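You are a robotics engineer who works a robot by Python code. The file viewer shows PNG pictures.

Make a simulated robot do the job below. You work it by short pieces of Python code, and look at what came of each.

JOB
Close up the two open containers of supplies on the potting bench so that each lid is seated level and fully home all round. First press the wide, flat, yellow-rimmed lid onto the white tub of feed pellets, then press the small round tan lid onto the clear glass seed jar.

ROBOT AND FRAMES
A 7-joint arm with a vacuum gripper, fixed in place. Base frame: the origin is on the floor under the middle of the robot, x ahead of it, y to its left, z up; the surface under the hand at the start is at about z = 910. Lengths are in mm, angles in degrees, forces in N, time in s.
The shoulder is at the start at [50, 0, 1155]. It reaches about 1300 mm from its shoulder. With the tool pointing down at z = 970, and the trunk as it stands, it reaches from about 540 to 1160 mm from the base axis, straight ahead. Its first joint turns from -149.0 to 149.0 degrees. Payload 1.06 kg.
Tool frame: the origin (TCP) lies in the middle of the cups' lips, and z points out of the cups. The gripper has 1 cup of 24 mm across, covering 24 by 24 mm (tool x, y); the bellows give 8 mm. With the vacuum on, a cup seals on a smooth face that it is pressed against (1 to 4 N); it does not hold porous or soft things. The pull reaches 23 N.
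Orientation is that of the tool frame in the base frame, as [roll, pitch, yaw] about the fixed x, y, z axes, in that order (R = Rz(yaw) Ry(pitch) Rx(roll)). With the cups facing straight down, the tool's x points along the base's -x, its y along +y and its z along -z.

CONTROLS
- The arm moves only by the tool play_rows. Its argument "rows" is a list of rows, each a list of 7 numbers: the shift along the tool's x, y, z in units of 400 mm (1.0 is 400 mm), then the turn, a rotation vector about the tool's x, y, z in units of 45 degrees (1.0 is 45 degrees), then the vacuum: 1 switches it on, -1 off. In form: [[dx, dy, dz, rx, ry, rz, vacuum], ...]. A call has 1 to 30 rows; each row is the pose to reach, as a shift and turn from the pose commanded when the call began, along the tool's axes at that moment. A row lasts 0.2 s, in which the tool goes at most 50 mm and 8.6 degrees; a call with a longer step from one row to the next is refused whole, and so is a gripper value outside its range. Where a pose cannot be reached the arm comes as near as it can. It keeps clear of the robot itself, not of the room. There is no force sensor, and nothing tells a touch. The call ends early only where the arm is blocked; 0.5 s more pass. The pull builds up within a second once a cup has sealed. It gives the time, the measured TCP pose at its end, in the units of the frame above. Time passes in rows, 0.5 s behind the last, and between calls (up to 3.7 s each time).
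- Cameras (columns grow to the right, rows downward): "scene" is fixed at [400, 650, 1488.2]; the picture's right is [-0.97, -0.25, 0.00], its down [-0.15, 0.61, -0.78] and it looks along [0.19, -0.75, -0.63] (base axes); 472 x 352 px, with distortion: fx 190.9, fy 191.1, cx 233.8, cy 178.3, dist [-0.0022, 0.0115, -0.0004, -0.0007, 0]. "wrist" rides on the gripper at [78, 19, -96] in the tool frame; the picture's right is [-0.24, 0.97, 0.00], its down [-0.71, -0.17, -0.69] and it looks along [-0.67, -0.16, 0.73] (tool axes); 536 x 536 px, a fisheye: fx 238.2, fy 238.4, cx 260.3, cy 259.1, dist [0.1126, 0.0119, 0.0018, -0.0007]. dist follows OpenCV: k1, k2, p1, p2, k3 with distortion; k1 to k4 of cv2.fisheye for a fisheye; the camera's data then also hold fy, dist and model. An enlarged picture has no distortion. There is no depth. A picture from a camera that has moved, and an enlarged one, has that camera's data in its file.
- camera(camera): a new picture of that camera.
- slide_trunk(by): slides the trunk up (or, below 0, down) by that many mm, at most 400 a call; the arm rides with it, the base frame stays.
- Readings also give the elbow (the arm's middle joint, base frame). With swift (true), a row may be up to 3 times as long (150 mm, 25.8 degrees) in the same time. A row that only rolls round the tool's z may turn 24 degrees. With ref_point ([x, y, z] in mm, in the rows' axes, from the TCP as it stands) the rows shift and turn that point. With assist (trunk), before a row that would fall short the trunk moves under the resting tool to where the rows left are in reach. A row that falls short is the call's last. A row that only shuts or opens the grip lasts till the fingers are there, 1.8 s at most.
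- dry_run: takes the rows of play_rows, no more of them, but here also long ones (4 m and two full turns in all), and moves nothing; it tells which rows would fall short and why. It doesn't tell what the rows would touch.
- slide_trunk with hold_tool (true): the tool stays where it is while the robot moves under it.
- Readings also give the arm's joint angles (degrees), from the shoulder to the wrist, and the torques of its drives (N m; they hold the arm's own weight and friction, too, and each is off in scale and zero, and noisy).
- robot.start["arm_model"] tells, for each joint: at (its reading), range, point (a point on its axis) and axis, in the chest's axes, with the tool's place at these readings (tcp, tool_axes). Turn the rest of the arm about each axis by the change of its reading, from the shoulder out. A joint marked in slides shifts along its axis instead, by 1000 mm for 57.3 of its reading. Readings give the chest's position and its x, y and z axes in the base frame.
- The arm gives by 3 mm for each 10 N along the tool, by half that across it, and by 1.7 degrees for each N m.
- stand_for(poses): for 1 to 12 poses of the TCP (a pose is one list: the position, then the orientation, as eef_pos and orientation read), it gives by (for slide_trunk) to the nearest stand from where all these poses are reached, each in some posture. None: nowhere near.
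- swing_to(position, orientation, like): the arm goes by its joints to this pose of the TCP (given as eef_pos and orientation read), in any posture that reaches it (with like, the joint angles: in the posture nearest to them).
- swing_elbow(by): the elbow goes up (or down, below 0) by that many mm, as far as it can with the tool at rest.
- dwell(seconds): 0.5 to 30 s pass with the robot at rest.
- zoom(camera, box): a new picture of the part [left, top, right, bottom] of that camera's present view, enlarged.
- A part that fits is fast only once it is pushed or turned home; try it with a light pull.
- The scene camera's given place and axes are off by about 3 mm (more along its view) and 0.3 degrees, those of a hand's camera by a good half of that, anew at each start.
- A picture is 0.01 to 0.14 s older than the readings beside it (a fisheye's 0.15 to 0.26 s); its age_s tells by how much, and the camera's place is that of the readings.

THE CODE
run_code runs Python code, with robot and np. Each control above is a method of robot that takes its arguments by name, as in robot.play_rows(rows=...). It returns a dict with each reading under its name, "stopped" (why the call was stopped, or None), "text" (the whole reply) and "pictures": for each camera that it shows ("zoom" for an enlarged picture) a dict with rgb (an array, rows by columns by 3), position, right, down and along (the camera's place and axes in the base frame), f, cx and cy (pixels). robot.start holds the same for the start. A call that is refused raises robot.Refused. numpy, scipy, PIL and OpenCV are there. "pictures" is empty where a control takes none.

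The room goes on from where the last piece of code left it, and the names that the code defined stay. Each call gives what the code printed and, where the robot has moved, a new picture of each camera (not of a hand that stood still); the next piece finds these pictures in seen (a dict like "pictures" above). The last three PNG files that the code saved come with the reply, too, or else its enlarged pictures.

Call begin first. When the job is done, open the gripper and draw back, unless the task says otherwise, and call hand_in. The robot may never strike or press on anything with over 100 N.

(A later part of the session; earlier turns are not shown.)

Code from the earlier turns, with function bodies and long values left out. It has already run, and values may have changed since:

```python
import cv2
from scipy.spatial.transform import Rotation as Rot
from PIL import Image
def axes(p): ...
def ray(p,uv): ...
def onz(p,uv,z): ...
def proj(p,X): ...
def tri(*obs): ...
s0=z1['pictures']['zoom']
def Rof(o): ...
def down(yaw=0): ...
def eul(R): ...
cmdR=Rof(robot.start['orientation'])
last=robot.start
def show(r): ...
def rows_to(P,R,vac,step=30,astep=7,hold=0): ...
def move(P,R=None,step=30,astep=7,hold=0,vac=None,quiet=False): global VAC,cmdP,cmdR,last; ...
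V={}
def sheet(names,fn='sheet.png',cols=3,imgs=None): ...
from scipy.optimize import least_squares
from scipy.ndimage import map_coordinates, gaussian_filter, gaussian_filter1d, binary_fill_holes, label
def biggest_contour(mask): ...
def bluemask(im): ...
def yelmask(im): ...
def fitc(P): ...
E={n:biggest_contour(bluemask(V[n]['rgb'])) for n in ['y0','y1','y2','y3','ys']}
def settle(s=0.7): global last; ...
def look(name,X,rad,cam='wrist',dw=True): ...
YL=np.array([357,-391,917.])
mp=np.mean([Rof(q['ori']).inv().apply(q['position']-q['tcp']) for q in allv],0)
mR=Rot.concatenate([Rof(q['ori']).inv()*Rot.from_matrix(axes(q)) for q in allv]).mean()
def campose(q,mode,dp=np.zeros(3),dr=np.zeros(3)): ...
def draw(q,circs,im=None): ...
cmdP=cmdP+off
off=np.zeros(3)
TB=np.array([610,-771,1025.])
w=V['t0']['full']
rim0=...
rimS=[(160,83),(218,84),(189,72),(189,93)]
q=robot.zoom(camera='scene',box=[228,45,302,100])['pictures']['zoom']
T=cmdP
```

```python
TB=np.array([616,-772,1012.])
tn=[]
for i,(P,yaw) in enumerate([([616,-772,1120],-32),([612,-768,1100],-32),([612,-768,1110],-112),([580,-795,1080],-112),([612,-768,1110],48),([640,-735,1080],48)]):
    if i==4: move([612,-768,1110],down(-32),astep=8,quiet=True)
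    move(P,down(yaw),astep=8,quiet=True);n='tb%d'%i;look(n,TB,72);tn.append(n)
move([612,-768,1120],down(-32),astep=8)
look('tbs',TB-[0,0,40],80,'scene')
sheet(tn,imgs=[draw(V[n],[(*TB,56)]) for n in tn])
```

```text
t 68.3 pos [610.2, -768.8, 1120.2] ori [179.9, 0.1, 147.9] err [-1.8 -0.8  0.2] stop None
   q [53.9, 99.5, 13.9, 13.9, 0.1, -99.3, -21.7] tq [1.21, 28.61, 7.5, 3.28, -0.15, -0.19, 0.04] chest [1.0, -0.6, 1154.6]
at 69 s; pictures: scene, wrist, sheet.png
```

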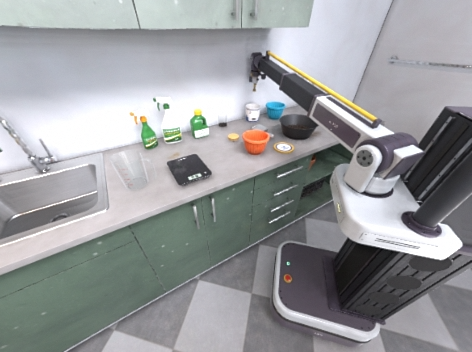

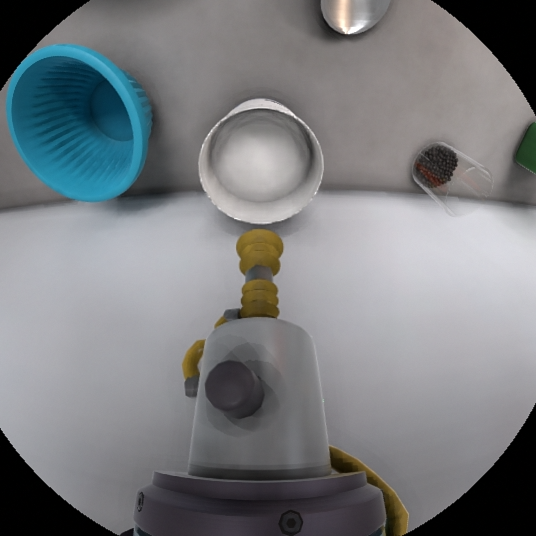

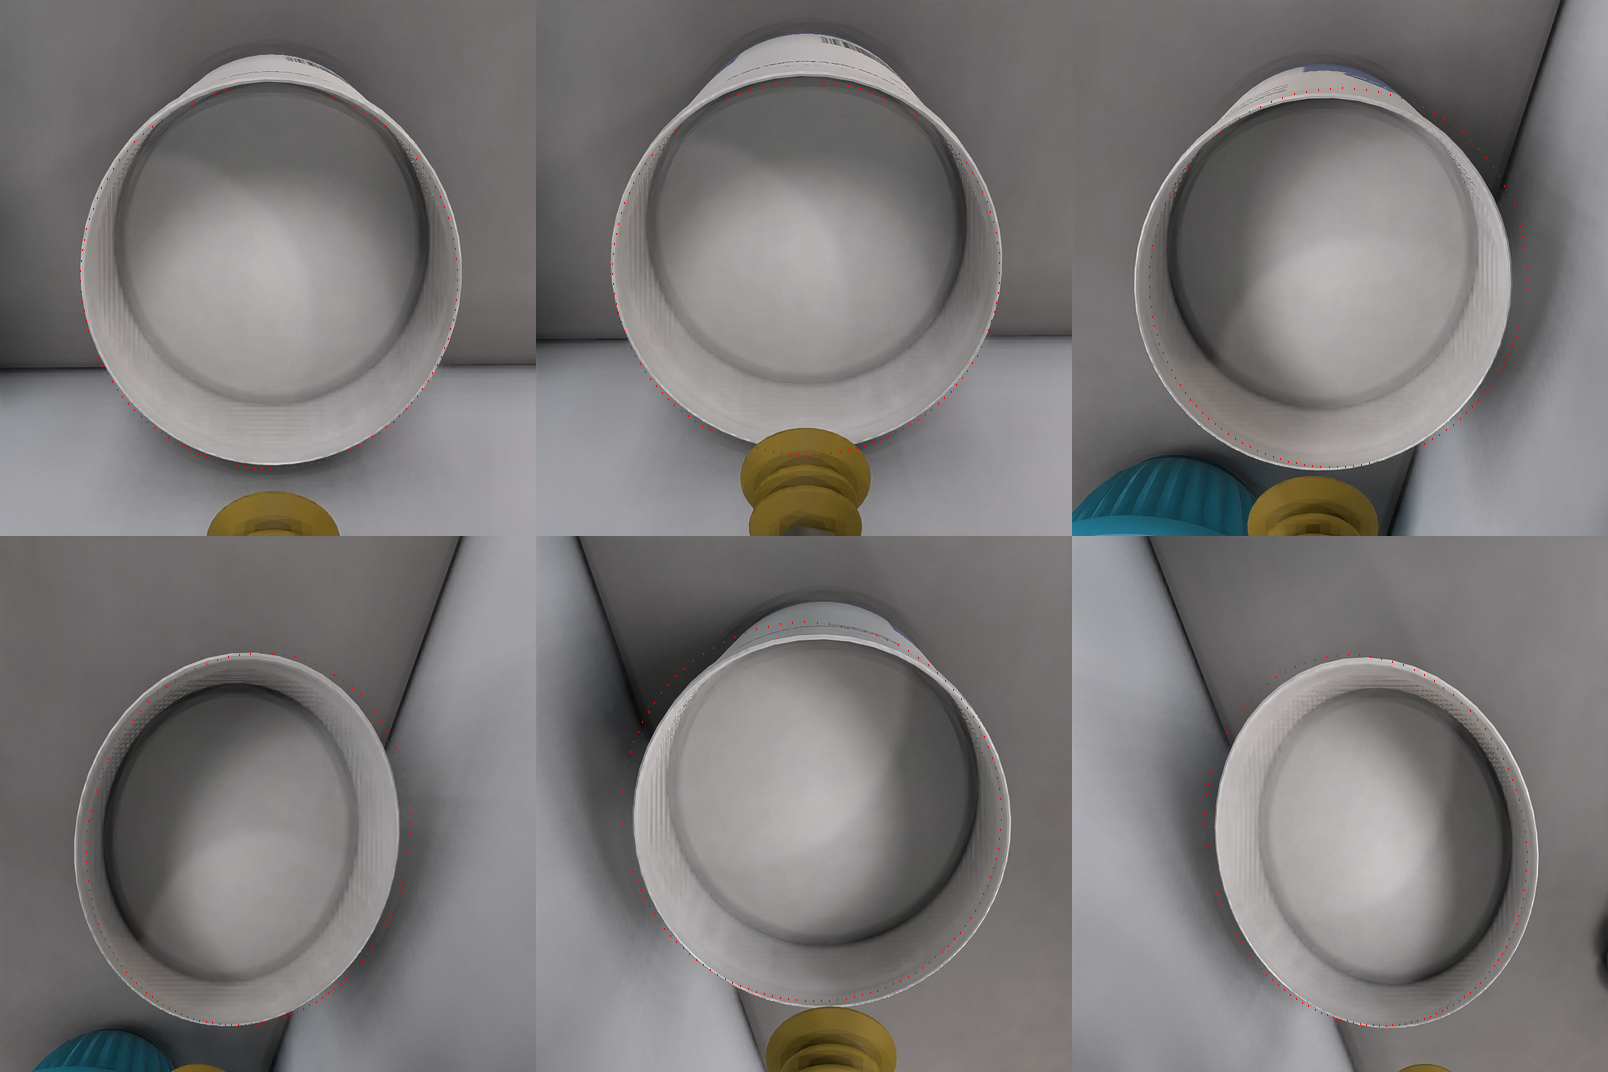

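```python
def sample(q,X,ch=None):
    uv=proj(q,X.reshape(-1,3));g=q['rgb'].astype(float).mean(2) if ch is None else ch(q['rgb'].astype(float))
    return map_coordinates(g,[uv[:,1],uv[:,0]],order=1,mode='nearest').reshape(X.shape[:-1]),uv.reshape(X.shape[:-1]+(2,))
def ridge(q,c,win=6,sig=0.5,kind='ridge',ch=None,angs=None):
    a=np.linspace(0,2*np.pi,90,endpoint=False) if angs is None else angs
    rr=c[3]+np.arange(-win-2,win+2,0.1)
    X=np.stack([c[0]+np.outer(np.cos(a),rr),c[1]+np.outer(np.sin(a),rr),c[2]+0*np.outer(a,rr)],-1)
    I,uv=sample(q,X,ch)
    if kind=='ridge': S=-gaussian_filter1d(I,sig*10,axis=1,order=2)
    elif kind=='fall': S=-gaussian_filter1d(I,sig*10,axis=1,order=1)
    elif kind=='rise': S=gaussian_filter1d(I,sig*10,axis=1,order=1)
    S[:,:20]=-1e9;S[:,-20:]=-1e9
    k=S.argmax(1);return uv[np.arange(len(a)),k]
def joint(views,edges,x0):
    f=lambda x:np.concatenate([np.hypot(*(onz(q,e,x[2])[:,:2]-x[:2]).T)-x[3] for q,e in zip(views,edges)])
    return least_squares(f,x0,loss='cauchy',f_scale=0.7).x
def fitr(P,x0):
    f=lambda x:np.hypot(P[:,0]-x[0],P[:,1]-x[1])-x[2]
    return least_squares(f,x0,loss='cauchy',f_scale=0.3).x
for n in tn:
    c=np.array([613,-769,1016,55.])
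    for win in (5,2,1.5):
        e=ridge(V[n],c,win);x=fitr(onz(V[n],e,c[2]),c[[0,1,3]]);c[[0,1,3]]=x
    E[n]=e
for mode in ('cmd','meas','given'):
    vs=[campose(V[n],mode) for n in tn]
    x=joint(vs,[E[n] for n in tn],[613,-769,1016,55]);print(mode,x)
    print(np.array([fitr(onz(q,E[n],x[2]),x[[0,1,3]])-x[[0,1,3]] for q,n in zip(vs,tn)]).T)
TUB=x
ims=[]
for n in tn:
    im=draw(V[n],[x])
    for u in E[n]: cv2.circle(im,(int(round(u[0])),int(round(u[1]))),1,(0,200,0),-1)
    ims.append(im)
sheet(tn,imgs=ims)
Image.fromarray(draw(V['tbs'],[x])).resize((944,704)).save('b.png')
```

```text
cmd [ 614.25 -769.5  1017.13   54.38]
[[-1.12 -0.25  0.3  -0.54  0.91  1.  ]
 [-0.91 -0.69  0.98  0.84  0.2  -1.75]
 [ 0.22  0.26 -0.33 -0.2  -0.03  0.33]]
meas [ 613.38 -769.7  1017.39   54.16]
[[-0.22 -0.19  0.46 -0.42 -0.16  0.88]
 [-0.53  0.54 -0.84  0.58  0.18 -0.22]
 [ 0.07  0.1   0.15 -0.27 -0.13  0.22]]
given [ 613.24 -768.61 1017.82   54.05]
[[ 0.45 -0.56 -0.25 -0.13  1.17 -0.02]
 [-0.18  0.14  0.2   0.13 -0.54 -0.08]
 [ 0.21 -0.15  0.13 -0.19  0.1  -0.06]]
at 69 s; pictures: sheet.png, b.png
```

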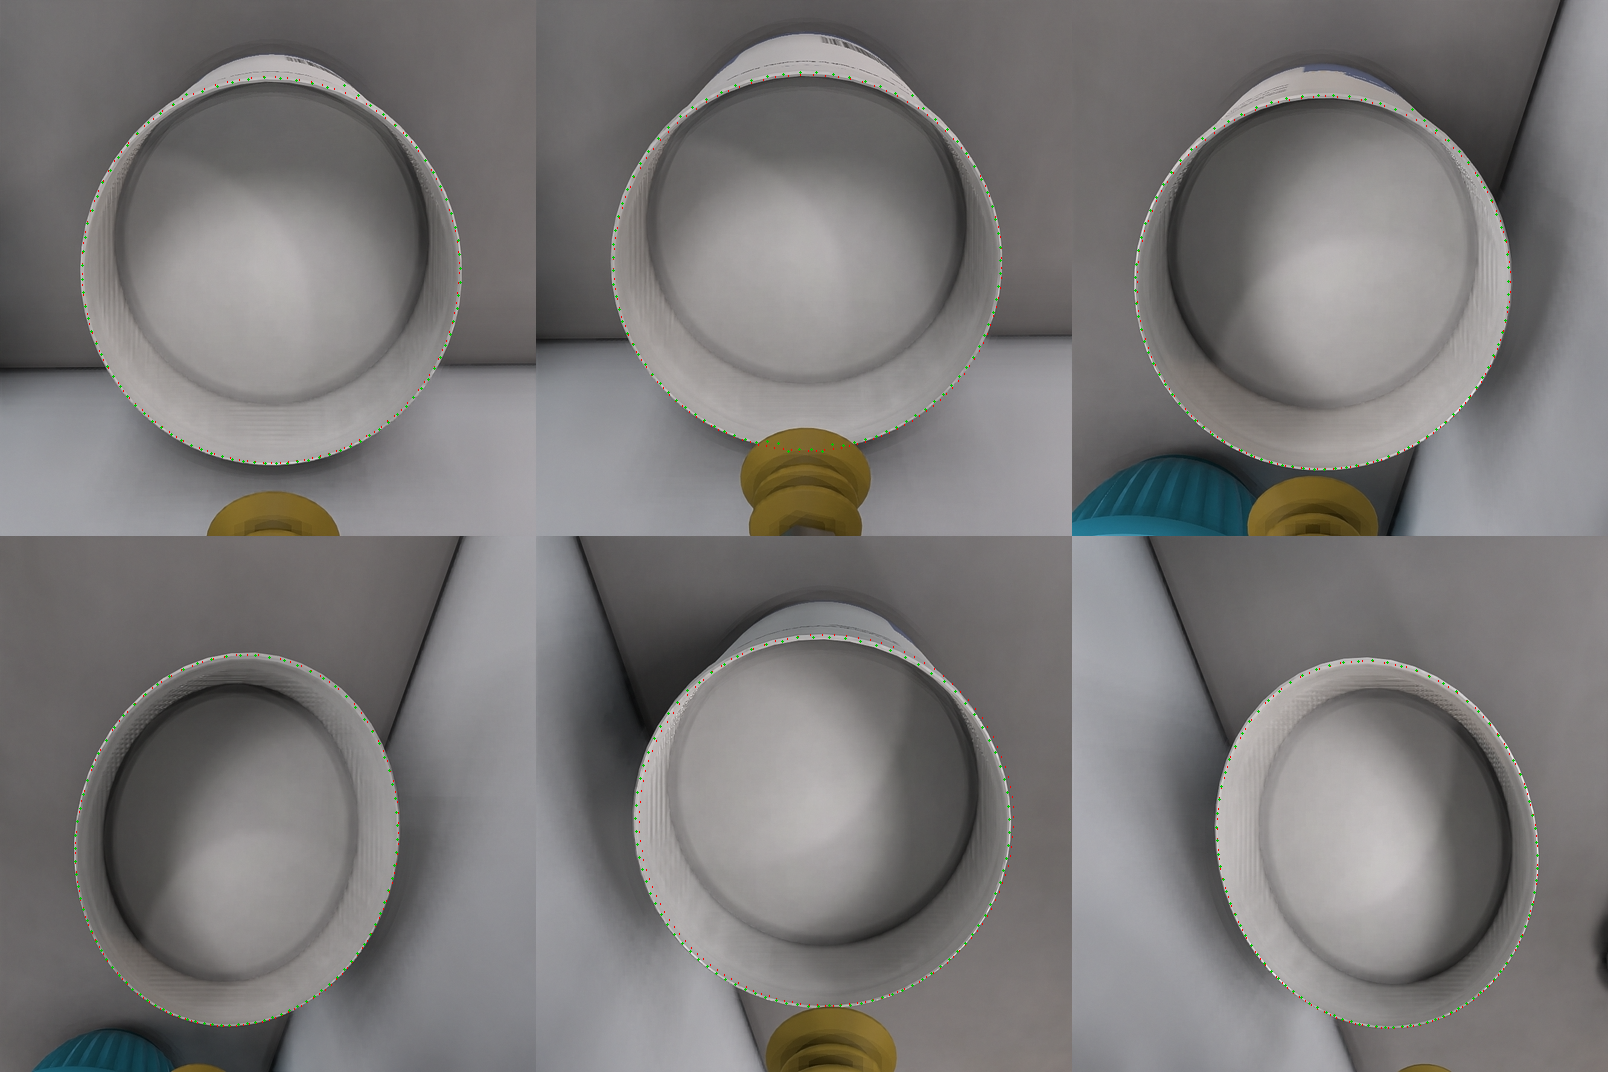

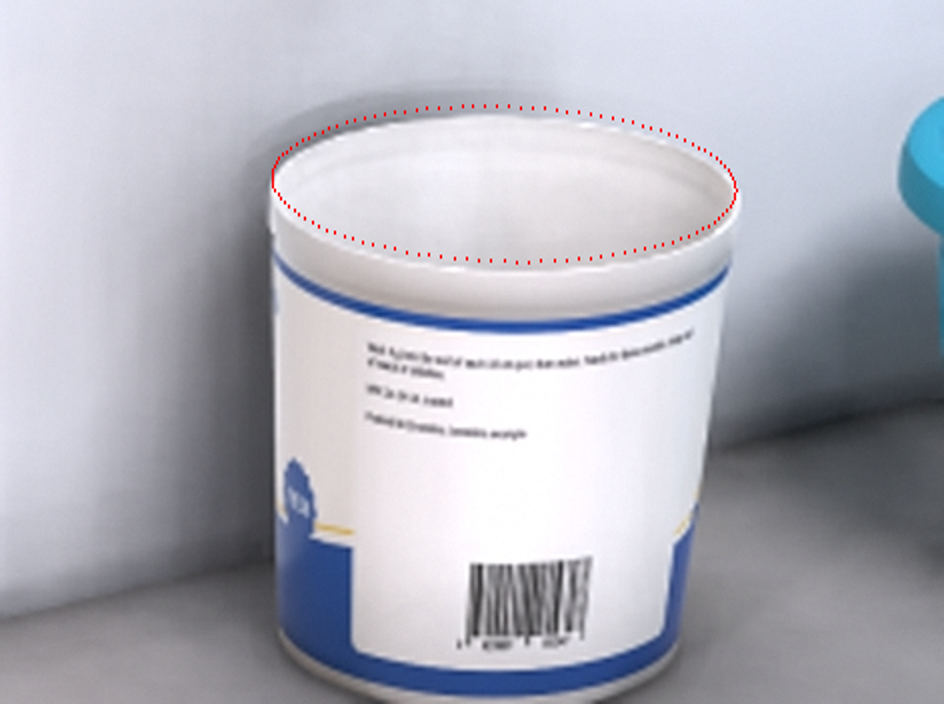

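```python
TUB=np.array([613.5,-769.2,1017.3,54.2])
move([358,-391.8,1120],down(-32),quiet=True)
move([358,-391.8,960],quiet=True)
q=look('yp0',YL,75);show(last)
move([358,-391.8,930],step=10,quiet=True)
q=look('yp1',YL,75);show(last)
def labelpts(q,c,win=4):
    return ridge(q,c,win,sig=0.3,kind='fall',ch=lambda im:im[...,2]-im[...,0])
for n in ('yp0','yp1'):
    e=labelpts(V[n],[358,-391.8,917,48.3]);E[n]=e
    for mode in ('cmd','meas','given'):
        print(n,mode,fitr(onz(campose(V[n],mode),e,917),[358,-391.8,48.3]))
sheet(['yp0','yp1'])
```

```text
t 75.1 pos [354.4, -392.0, 960.3] ori [-180.0, 0.3, 148.0] err [-3.6 -0.2  0.3] stop None
   q [52.2, 89.7, 0.4, 0.4, 0.1, -89.5, -20.1] tq [1.12, 14.97, 2.13, -0.5, -0.11, -0.18, 0.07] chest [0.9, -0.5, 1154.6]
t 76.8 pos [357.4, -389.2, 930.1] ori [-180.0, 0.3, 148.0] err [-0.6  2.6  0.1] stop None
   q [51.8, 86.2, 0.5, 0.5, 0.1, -86.0, -19.7] tq [1.48, 14.69, 0.36, -1.61, -0.11, -0.16, 0.08] chest [0.9, -0.5, 1154.6]
yp0 cmd [ 361.63 -392.94   48.89]
yp0 meas [ 358.43 -393.43   49.07]
yp0 given [ 359.69 -392.75   49.2 ]
yp1 cmd [ 359.24 -394.76   49.11]
yp1 meas [ 358.84 -392.31   49.25]
yp1 given [ 358.35 -392.06   48.89]
at 77 s; pictures: scene, wrist, sheet.png
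```

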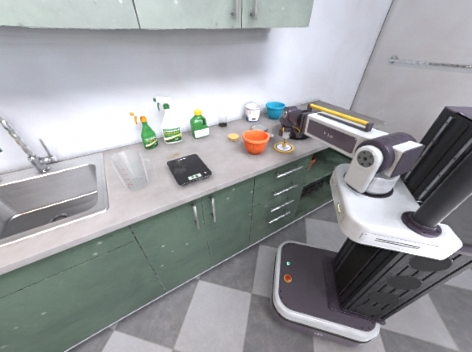

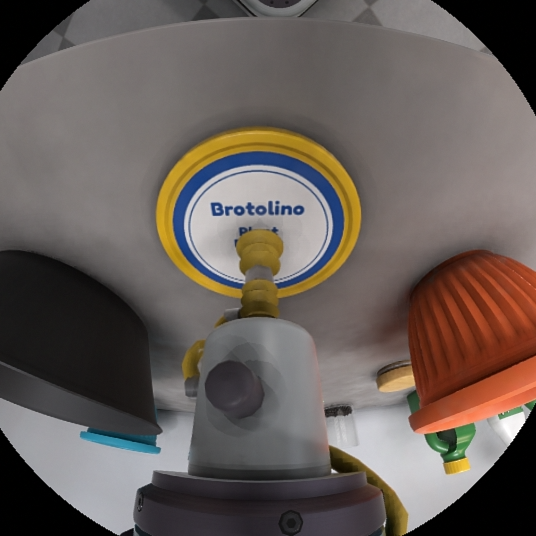

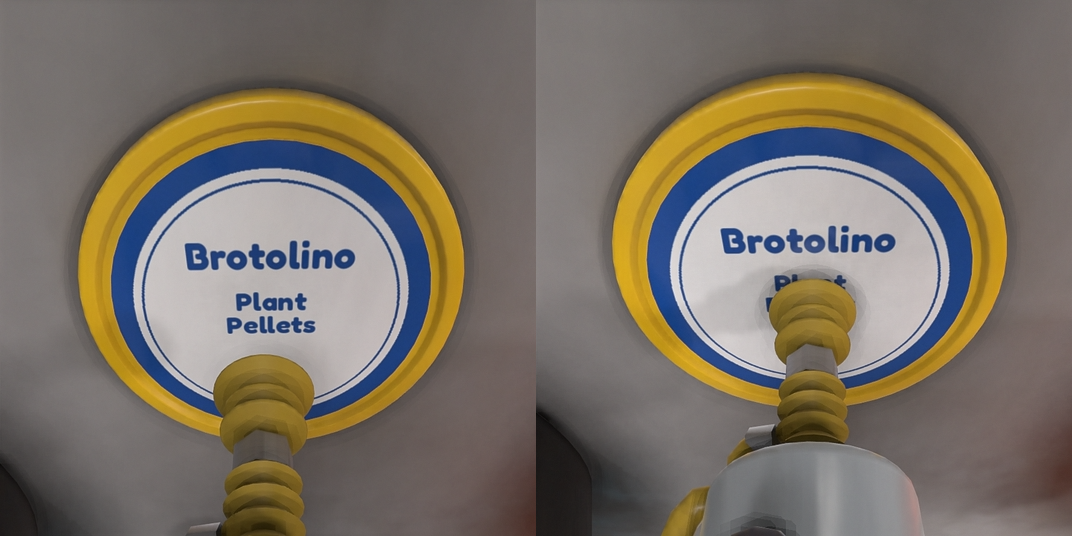

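```python
def toolcam(q):
    o=dict(q);o['position']=mp.copy();o['right'],o['down'],o['along']=mR.as_matrix().T;return o
def circ3(q,e,r,x0,tilt=False):
    # circle of known radius r, plane normal ~z ; returns centre (and slopes)
    d=ray(q,e);o=np.array(q['position'])
    def f(x):
        n=np.array([x[3],x[4],1.]) if tilt else np.array([0,0,1.])
        t=((x[:3]-o)@n)/(d@n);P=o+d*t[:,None]
        return np.linalg.norm(P-x[:3],axis=1)-r
    x=np.r_[x0,0,0] if tilt else np.array(x0,float)
    s=least_squares(f,x,loss='cauchy',f_scale=0.2);return s.x
def lid_in_tool(name,zguess,r=48.0,tilt=False):
    q=toolcam(V[name]);c=np.array([0,0,zguess,r],float)
    for win in (6,2):
        e=labelpts(q,c,win);c[:3]=circ3(q,e,r,c[:3])
    if tilt: return circ3(q,e,r,c[:3],True)
    return c[:3]
for n,z in (('yp0',41),('yp1',11)):
    print(lid_in_tool(n,z),lid_in_tool(n,z,tilt=True)*[1,1,1,57.3,57.3])
c=lid_in_tool('yp1',11);d=cmdR.apply([c[0],c[1],0]);print(d)
move(cmdP+d+[0,0,-5],quiet=True);look('yp2',YL,75);show(last);print(lid_in_tool('yp2',6))
```

```text
[-2.18  1.29 40.47] [-2.11  1.32 40.16  0.5   0.06]
[-0.78 -1.38 10.56] [-0.71 -1.34 10.32  0.4   0.05]
[-0.07 -1.59 -0.  ]
t 78.1 pos [358.1, -392.2, 924.9] ori [-180.0, 0.3, 148.0] err [ 0.17  1.19 -0.1 ] stop None
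   q [51.9, 85.7, 0.5, 0.5, 0.1, -85.4, -19.8] tq [1.36, 15.0, -0.1, -2.09, -0.13, -0.17, 0.06] chest [0.9, -0.5, 1154.6]
[0.5  0.02 5.77]
at 78 s; pictures: scene, wrist, 129_zoom.png
```

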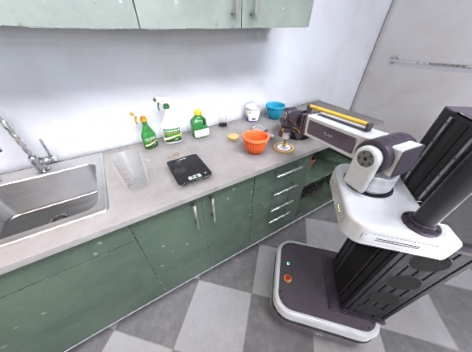

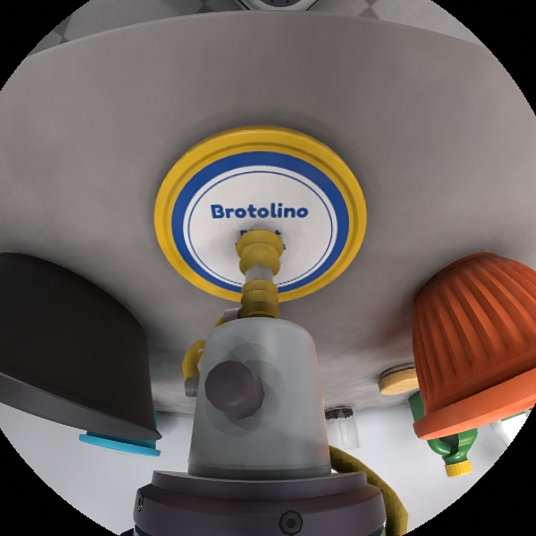

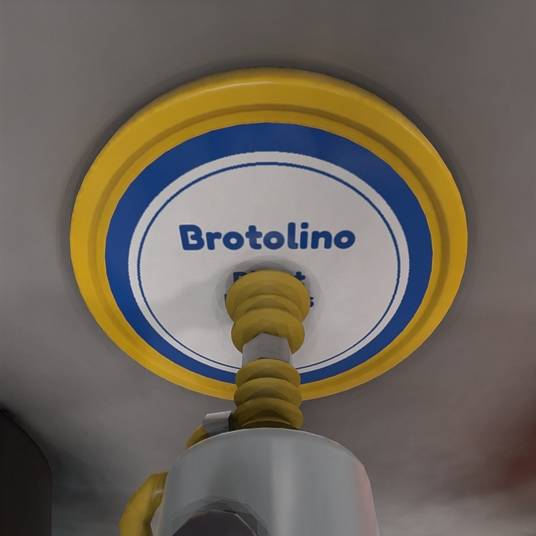

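```python
move([cmdP[0],cmdP[1],914.5],step=3,vac=1);settle(1.2);look('yp3',YL,75);show(last);print(lid_in_tool('yp3',-3,tilt=True)*[1,1,1,57.3,57.3])
move([cmdP[0],cmdP[1],950],step=6);look('yp4',cmdP,75);show(last);print(lid_in_tool('yp4',-3,tilt=True)*[1,1,1,57.3,57.3])
look('yp4s',cmdP,80,'scene')
sheet(['yp3','yp4','yp4s'])
```

```text
t 79.3 pos [359.1, -392.6, 918.0] ori [-180.0, 0.3, 148.0] err [1.17 0.79 3.5 ] stop None
   q [51.9, 85.0, 0.6, 0.6, 0.1, -84.8, -19.8] tq [1.19, -4.05, 1.48, -0.25, -0.13, -0.28, 0.09] chest [0.5, 0.9, 1155.1]
t 81.2 pos [357.8, -392.1, 916.6] ori [-180.0, 0.3, 148.0] err [-0.13  1.29  2.1 ] stop None
   q [51.9, 84.8, 0.6, 0.6, 0.1, -84.6, -19.8] tq [1.44, -0.37, 1.26, -0.22, -0.1, -0.17, 0.07] chest [0.7, 0.7, 1154.9]
[ 0.45  0.03 -1.79  0.39  0.05]
t 82.9 pos [358.1, -394.1, 950.1] ori [-180.0, 0.2, 148.0] err [ 0.17 -0.71  0.1 ] stop None
   q [51.9, 88.7, 0.5, 0.5, 0.1, -88.4, -19.9] tq [1.85, 3.7, 1.87, -0.45, -0.09, -0.26, 0.05] chest [0.9, 0.4, 1154.9]
t 83.6 pos [358.2, -394.1, 950.0] ori [-180.0, 0.3, 148.0] err [ 0.27 -0.71  0.  ] stop None
   q [51.9, 88.7, 0.5, 0.5, 0.1, -88.4, -19.9] tq [1.42, 3.24, 2.13, -0.63, -0.12, -0.16, 0.08] chest [0.9, 0.4, 1154.9]
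[ 0.45  0.03 -1.55  0.16  0.05]
at 84 s; pictures: scene, wrist, sheet.png
```

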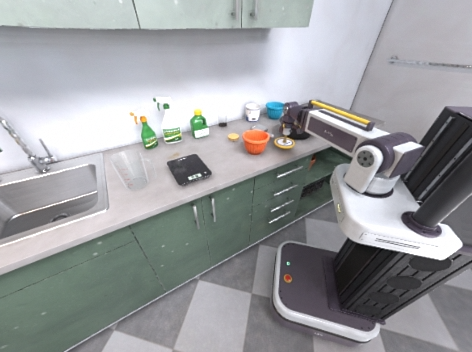

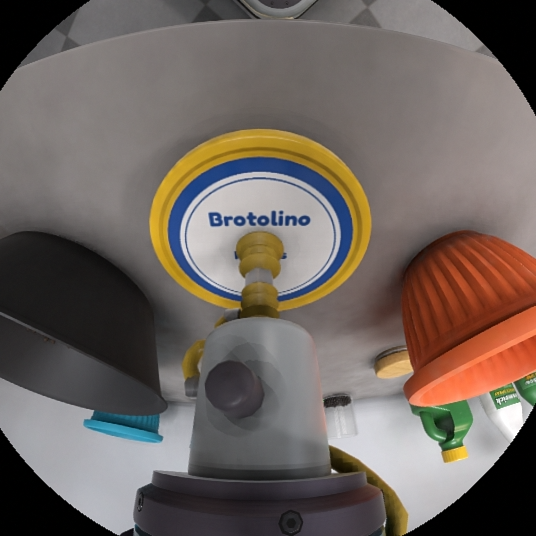

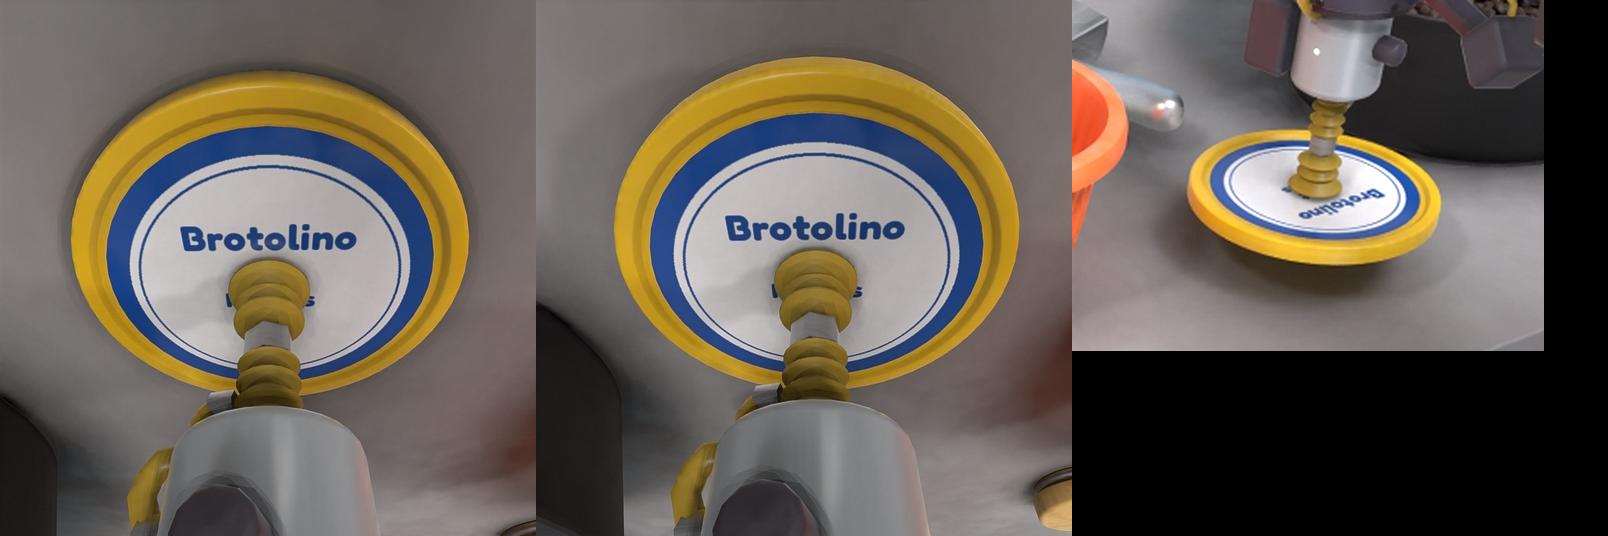

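```python
move([358,-392,1100],step=20,quiet=True)
move([590,-745,1100],step=20,quiet=True)
lo=cmdR.apply([0.45,0.03,0]);TGT=TUB[:2]-lo[:2];print(TGT)
move([*TGT,1100],step=8,quiet=True)
look('yc0',TUB[:3],80);show(last);print(lid_in_tool('yc0',-2,tilt=True)*[1,1,1,57.3,57.3])
look('yc0s',TUB[:3]+[0,0,20],90,'scene')
sheet(0,imgs=[draw(V['yc0'],[TUB]),V['yc0s']['rgb']])
```

```text
[ 613.87 -769.46]
t 93.4 pos [612.5, -768.4, 1099.6] ori [-180.0, 0.3, 148.0] err [-1.37  1.06 -0.4 ] stop None
   q [53.8, 98.2, 13.8, 13.8, 0.1, -98.0, -21.7] tq [1.36, 6.73, 3.81, -0.33, -0.1, -0.16, 0.09] chest [0.9, 0.4, 1154.9]
[ 0.45  0.04 -0.27  0.14  0.07]
at 94 s; pictures: scene, wrist, sheet.png
```

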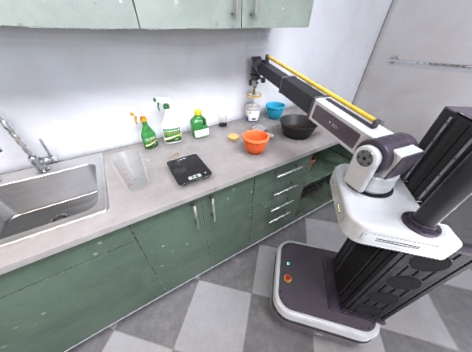

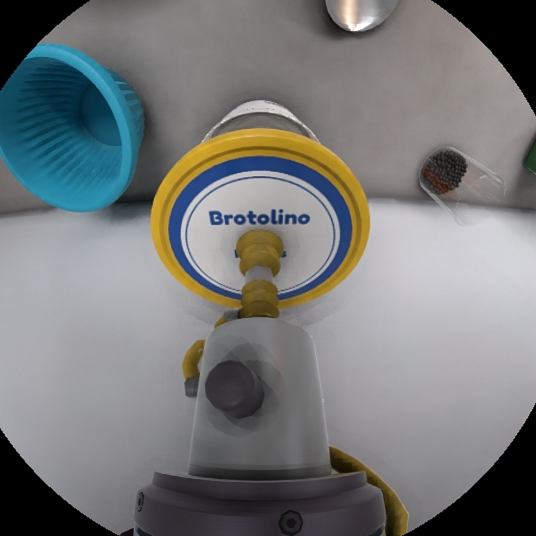

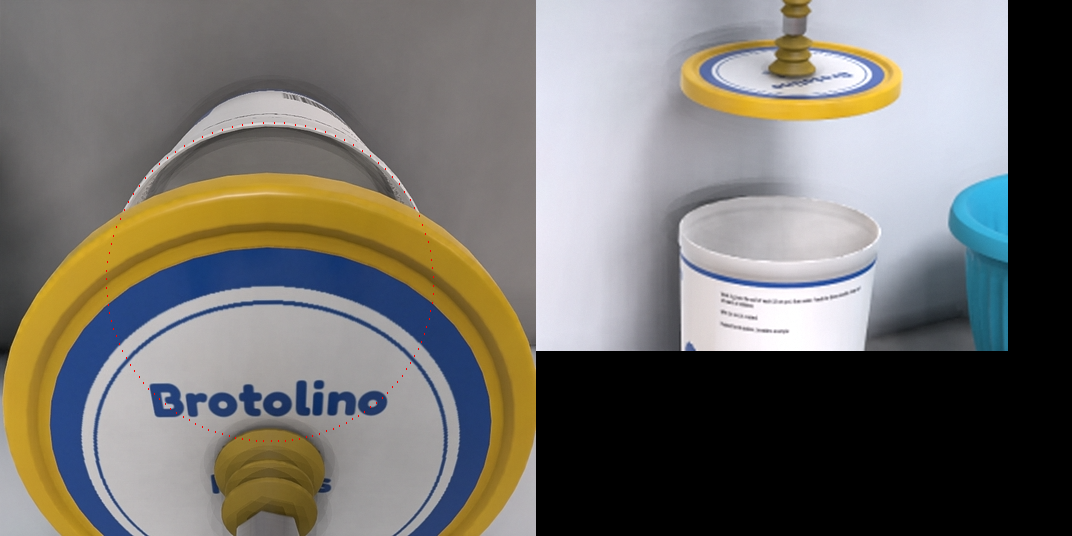

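```python
def meas(q):
    a=campose(q,'given');R=Rot.from_matrix(axes(q))*mR.inv()
    return (q['tcp']+q['position']-R.apply(mp))/2
for z in (1060,1040,1033):
    move([cmdP[0],cmdP[1],z],step=8,quiet=True);q=look('yc%d'%z,TUB[:3],80);show(last);print('   off',meas(q)[:2]-TGT, meas(q)[2])
look('yc1s',TUB[:3],70,'scene')
sheet(0,imgs=[draw(V['yc1060'],[TUB]),draw(V['yc1033'],[TUB]),V['yc1s']['rgb']])
```

```text
t 96.2 pos [613.7, -768.5, 1058.2] ori [-180.0, 0.3, 148.0] err [-0.17  0.96 -1.8 ] stop None
   q [53.8, 95.9, 13.7, 13.7, 0.1, -95.6, -21.7] tq [1.5, 6.68, 3.54, -0.07, -0.08, -0.19, 0.07] chest [0.5, 1.1, 1155.1]
   off [-0.27  0.74] 1059.1951932659229
t 97.8 pos [612.5, -769.4, 1039.3] ori [-180.0, 0.3, 148.0] err [-1.37  0.06 -0.7 ] stop None
   q [53.8, 94.7, 13.6, 13.6, 0.1, -94.4, -21.7] tq [1.41, 6.87, 3.13, -0.26, -0.12, -0.14, 0.08] chest [0.5, 1.1, 1155.1]
   off [-1.11  1.07] 1039.6595437628455
t 99.1 pos [614.6, -769.3, 1031.7] ori [-180.0, 0.3, 148.0] err [ 0.73  0.16 -1.3 ] stop None
   q [53.8, 94.2, 13.6, 13.6, 0.1, -94.0, -21.7] tq [1.35, 6.69, 3.38, -0.39, -0.11, -0.17, 0.08] chest [0.5, 1.1, 1155.1]
   off [0.11 0.33] 1031.5906185114281
at 100 s; pictures: scene, wrist, sheet.png
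```

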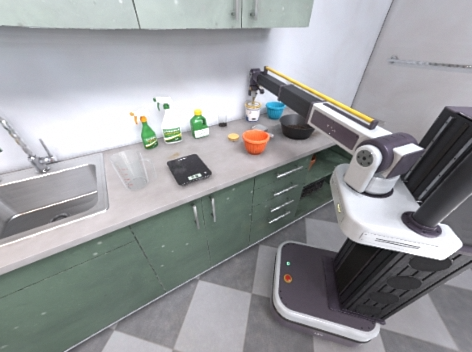

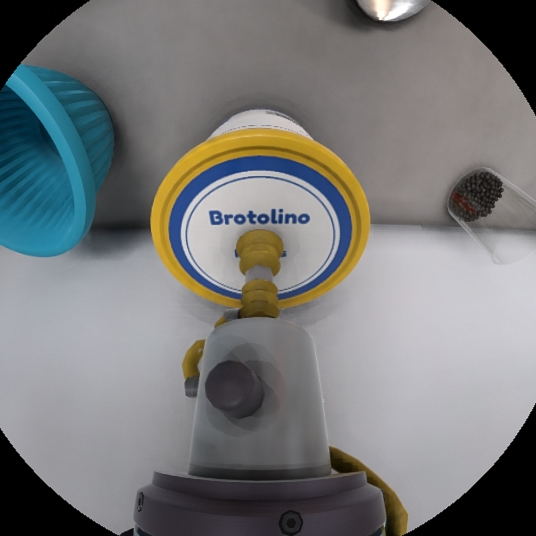

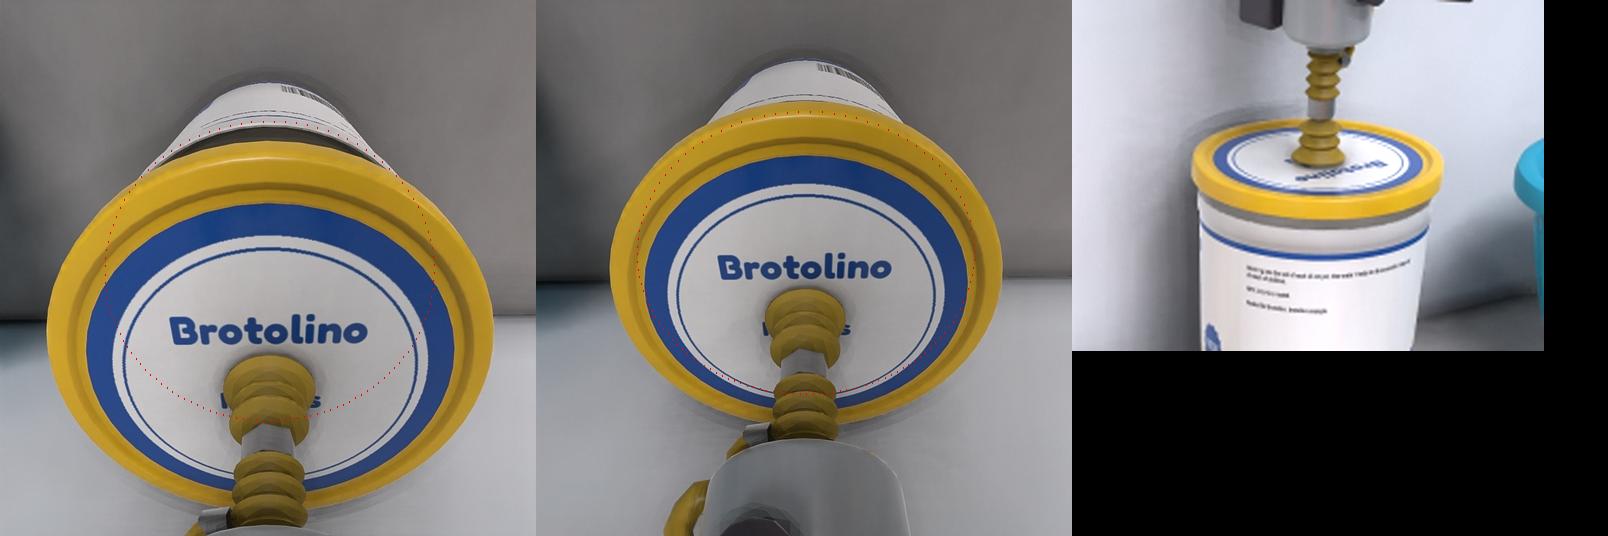

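```python
def step_y(z,name=None):
    move([cmdP[0],cmdP[1],z],step=1.5,quiet=True)
    n=name or 'ys%d'%z
    q=look(n,TUB[:3],75);m=meas(q);l=lid_in_tool(n,-2,tilt=True)*[1,1,1,57.3,57.3]
    print('cmd',z,'meas',m,'lag %.1f'%(m[2]-z),'lid',l,'lidz %.1f'%(m[2]-l[2]),'ori',last['orientation'],'tq',last['joint torques'][:4],last['joint torques'][5])
move([cmdP[0]+0.4,cmdP[1]-0.5,1030],quiet=True)
for z in (1028,1026,1024,1022,1020,1018): step_y(z)
look('yc2s',TUB[:3],70,'scene')
sheet(['ys1018','yc2s'])
```

```text
cmd 1028 meas [ 615.1  -770.56 1028.38] lag 0.4 lid [0.42 0.03 0.16 0.13 0.03] lidz 1028.2 ori [-180.0, 0.3, 148.0] tq [1.35, 6.91, 3.19, -0.2] -0.17
cmd 1026 meas [ 614.8  -769.66 1026.34] lag 0.3 lid [ 0.45  0.04  0.12  0.34 -0.13] lidz 1026.2 ori [-180.0, 0.2, 148.0] tq [1.43, 6.0, 2.95, -0.31] -0.15
cmd 1024 meas [ 614.46 -769.62 1025.21] lag 1.2 lid [ 0.46  0.   -0.07  0.54 -0.62] lidz 1025.3 ori [-179.8, 0.3, 148.0] tq [2.09, 4.34, 2.49, -0.87] -0.28
cmd 1022 meas [ 614.84 -769.42 1023.78] lag 1.8 lid [ 0.47 -0.4  -0.62  1.   -2.16] lidz 1024.4 ori [-179.7, 0.0, 147.9] tq [3.1, 2.94, 2.52, -0.78] -0.2
cmd 1020 meas [ 613.31 -770.24 1023.03] lag 3.0 lid [ 0.46 -0.58 -1.17  0.58 -2.64] lidz 1024.2 ori [-179.7, 0.1, 147.9] tq [3.31, 2.8, 3.39, 0.35] -0.04
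cmd 1018 meas [ 614.34 -770.96 1019.56] lag 1.6 lid [ 0.46 -0.49 -1.4   0.34 -0.48] lidz 1021.0 ori [179.8, 0.2, 147.9] tq [1.27, 4.51, 2.7, -0.53] -0.11
at 109 s; pictures: scene, wrist, sheet.png
```

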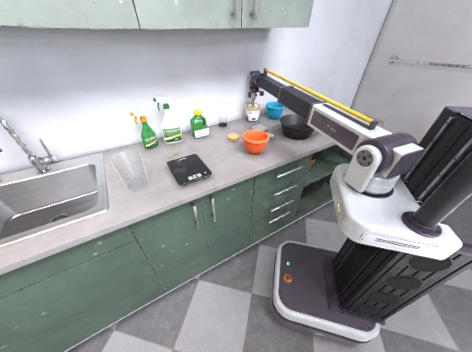

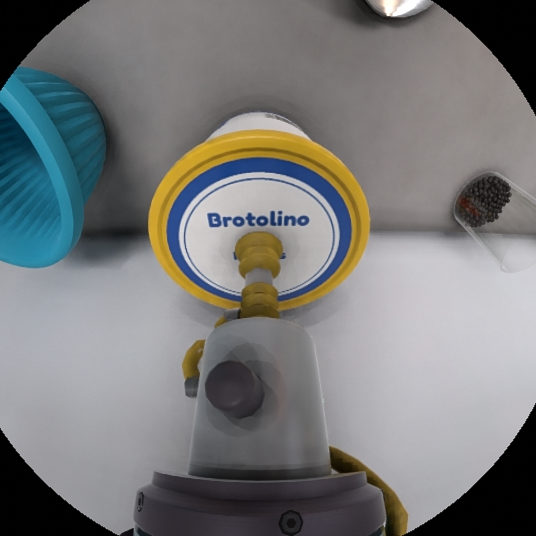

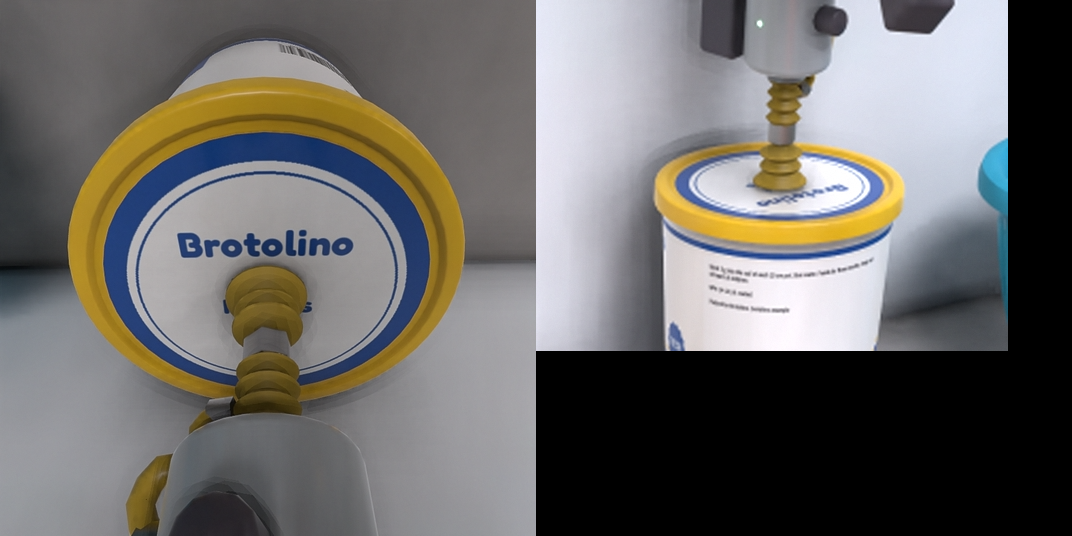

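```python
for z in (1016,1014,1012,1010,1008): step_y(z)
look('yc3s',TUB[:3],70,'scene')
sheet(['ys1008','yc3s'])
```

```text
cmd 1016 meas [ 614.27 -769.44 1017.74] lag 1.7 lid [ 0.47 -0.46 -1.97  0.39 -0.29] lidz 1019.7 ori [179.8, 0.3, 147.9] tq [0.7, 1.18, 1.71, -1.57] -0.28
cmd 1014 meas [ 614.14 -769.76 1017.39] lag 3.4 lid [ 0.47 -0.38 -3.01  0.45 -0.2 ] lidz 1020.4 ori [179.8, 0.3, 147.9] tq [1.11, -2.13, 0.99, -2.01] -0.36
cmd 1012 meas [ 613.78 -769.9  1015.75] lag 3.8 lid [ 0.46 -0.37 -4.04  0.43 -0.21] lidz 1019.8 ori [179.8, 0.3, 147.9] tq [-0.09, -2.11, 1.81, -1.5] -0.19
cmd 1010 meas [ 613.73 -769.6  1014.98] lag 5.0 lid [ 0.45 -0.36 -5.25  0.43 -0.19] lidz 1020.2 ori [179.8, 0.3, 147.9] tq [-0.21, -4.96, 1.24, -1.71] -0.27
cmd 1008 meas [ 614.22 -768.77 1013.54] lag 5.5 lid [ 0.46 -0.35 -6.74  0.45 -0.18] lidz 1020.3 ori [179.8, 0.5, 148.0] tq [0.76, -6.23, -0.28, -3.26] -0.59
at 116 s; pictures: scene, wrist, sheet.png
```

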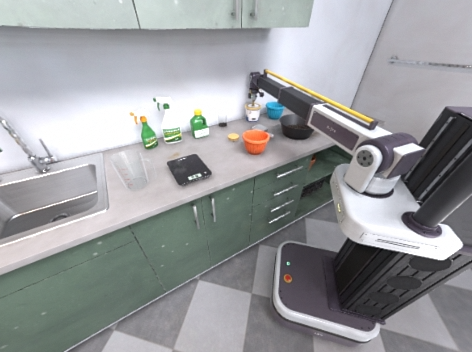

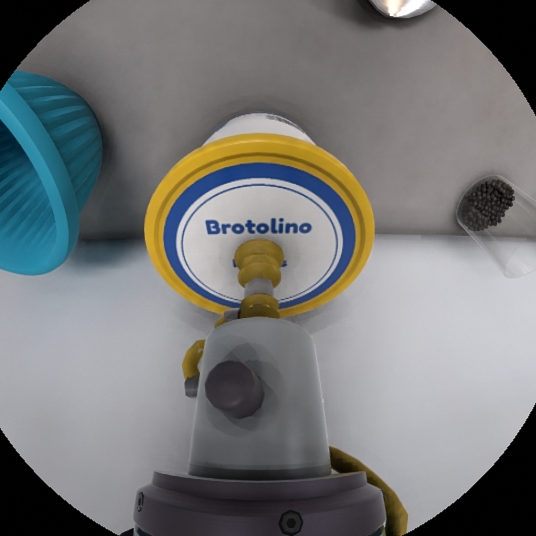

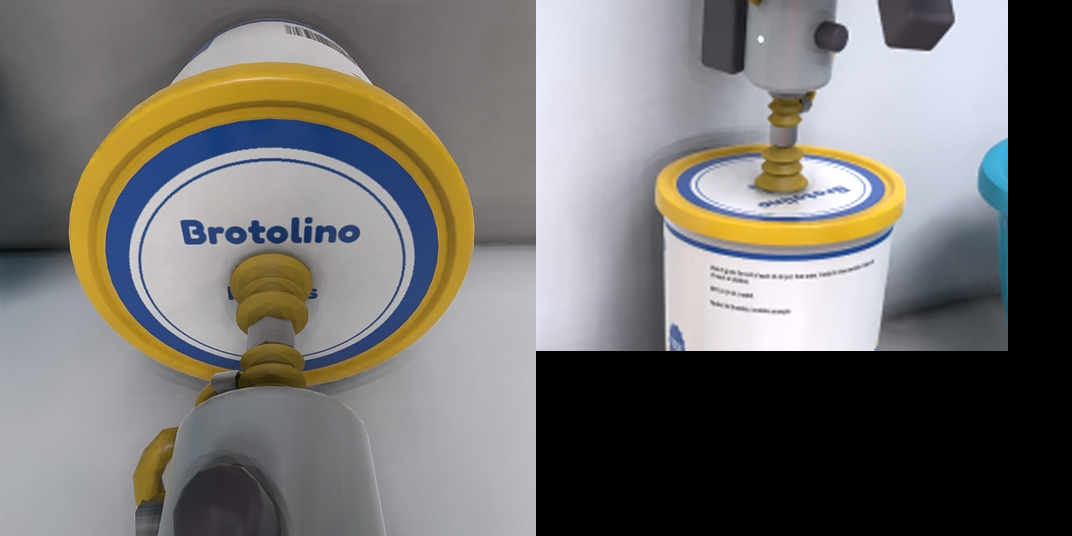

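```python
def yedge(q):
    im=q['rgb'].astype(float);y=(im[...,0]+im[...,1])/2-im[...,2];out=[]
    for c in (135,170,240,310,355):
        col=gaussian_filter1d(y[:,c-5:c+6].mean(1),1)
        k=np.where(col[150:290]>70)[0].max()+150
        out.append(k+(col[k]-70)/(col[k]-col[k+1]))
    return np.array(out)
print(yedge(V['yc2s']),yedge(V['yc3s']),'px/mm',V['yc3s']['f']/1520)
for z in (1006,1004,1002,1000,998):
    step_y(z);q=look('yS%d'%z,TUB[:3],70,'scene',dw=False);print('    ',yedge(q))
sheet(['ys998','yS998'])
```

```text
[219.55 234.63 244.11 238.54 220.75] [219.6  235.17 245.08 240.3  223.4 ] px/mm 1.9861842105263159
cmd 1006 meas [ 613.87 -769.34 1012.54] lag 6.5 lid [ 0.48 -0.35 -8.09  0.46 -0.2 ] lidz 1020.6 ori [179.8, 0.3, 147.9] tq [-0.54, -7.7, -0.13, -3.37] -0.57
     [220.22 235.71 245.71 240.68 223.74]
cmd 1004 meas [ 613.88 -769.39 1012.45] lag 8.5 lid [ 0.48 -0.3  -8.16  0.5  -0.16] lidz 1020.6 ori [179.8, 0.3, 147.9] tq [0.15, -9.69, 0.8, -2.58] -0.44
     [220.23 235.68 245.66 240.65 223.75]
cmd 1002 meas [ 613.87 -769.35 1012.33] lag 10.3 lid [ 0.48 -0.29 -8.28  0.49 -0.16] lidz 1020.6 ori [179.8, 0.3, 147.9] tq [1.13, -13.6, -0.96, -4.29] -0.7
     [220.25 235.7  245.76 240.78 223.84]
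cmd 1000 meas [ 613.86 -769.41 1012.28] lag 12.3 lid [ 0.48 -0.27 -8.32  0.53 -0.11] lidz 1020.6 ori [179.9, 0.3, 147.9] tq [0.56, -14.89, 1.15, -1.99] -0.21
     [220.28 235.7  245.68 240.66 223.76]
cmd 998 meas [ 613.88 -769.34 1012.21] lag 14.2 lid [-0.69 -0.12 -2.65  3.03  1.63] lidz 1014.9 ori [179.9, 0.3, 147.9] tq [-0.24, -19.19, -1.0, -4.32] -0.68
     [220.36 235.84 245.81 240.83 223.91]
at 122 s; pictures: scene, wrist, sheet.png
```

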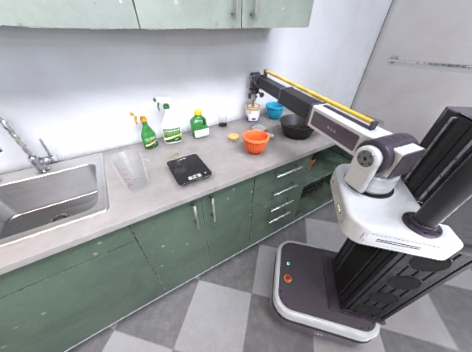

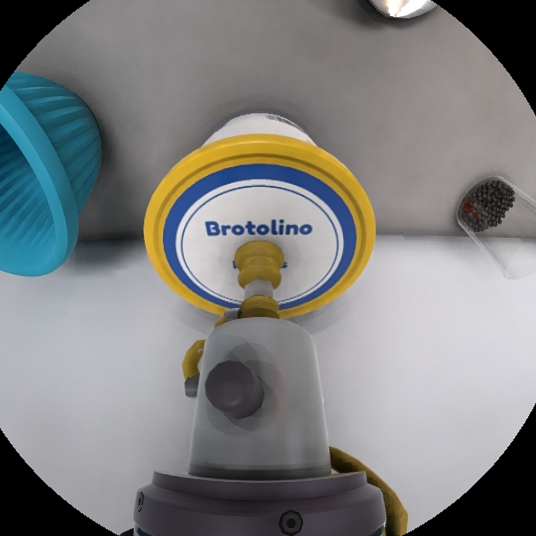

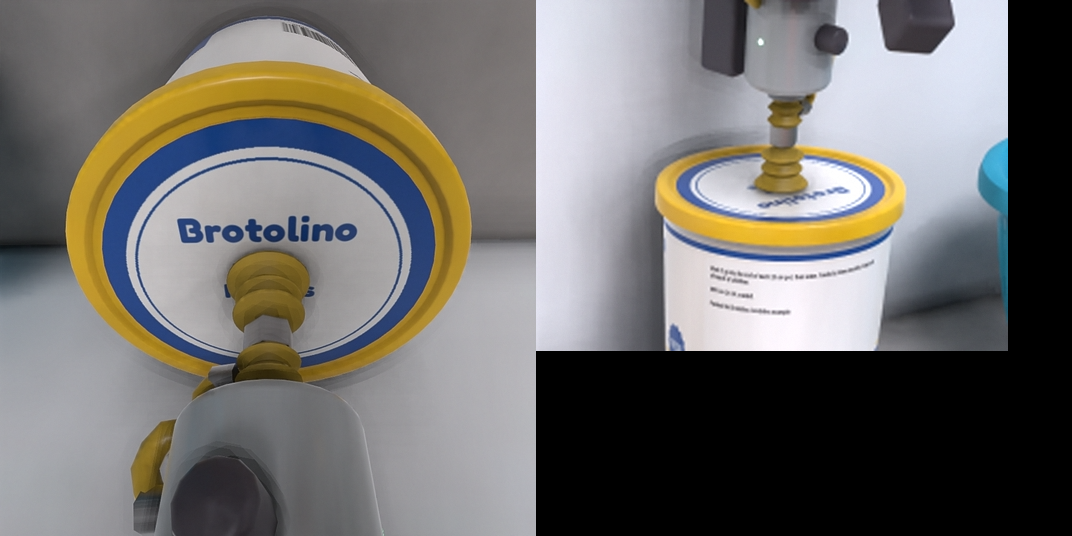

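```python
LZ=-8
def step_y(z,name=None,step=1.5):
    global LZ
    move([cmdP[0],cmdP[1],z],step=step,quiet=True)
    n=name or 'ys%d'%z
    q=look(n,TUB[:3],75);m=meas(q)
    g=float(np.clip(m[2]-1020.5,-8.3,0))
    l=lid_in_tool(n,g,tilt=True)*[1,1,1,57.3,57.3]
    s=look(n+'S',TUB[:3],70,'scene',dw=False)
    print('cmd',z,'meas',m,'lag %.1f'%(m[2]-z),'lid',l,'lidz %.1f'%(m[2]-l[2]),'tq',last['joint torques'][:4],'edge',yedge(s))
    return m
for z in (996,994,992): step_y(z)
sheet(['ys992','ys992S'])
```

```text
cmd 996 meas [ 613.94 -768.27 1012.38] lag 16.4 lid [ 0.5  -0.24 -8.54  0.62 -0.12] lidz 1020.9 tq [0.14, -23.07, -2.11, -5.02] edge [220.39 235.89 245.87 240.92 224.01]
cmd 994 meas [ 613.9  -768.28 1012.3 ] lag 18.3 lid [ 0.49 -0.21 -8.6   0.63 -0.08] lidz 1020.9 tq [1.71, -26.51, -1.58, -5.06] edge [220.35 235.87 245.87 240.94 224.12]
cmd 992 meas [ 613.79 -767.94 1011.43] lag 19.4 lid [ 0.49 -0.11 -8.72  0.68  0.01] lidz 1020.1 tq [2.67, -31.45, -0.67, -3.91] edge [220.26 235.76 245.81 240.92 224.15]
at 126 s; pictures: scene, wrist, sheet.png
```

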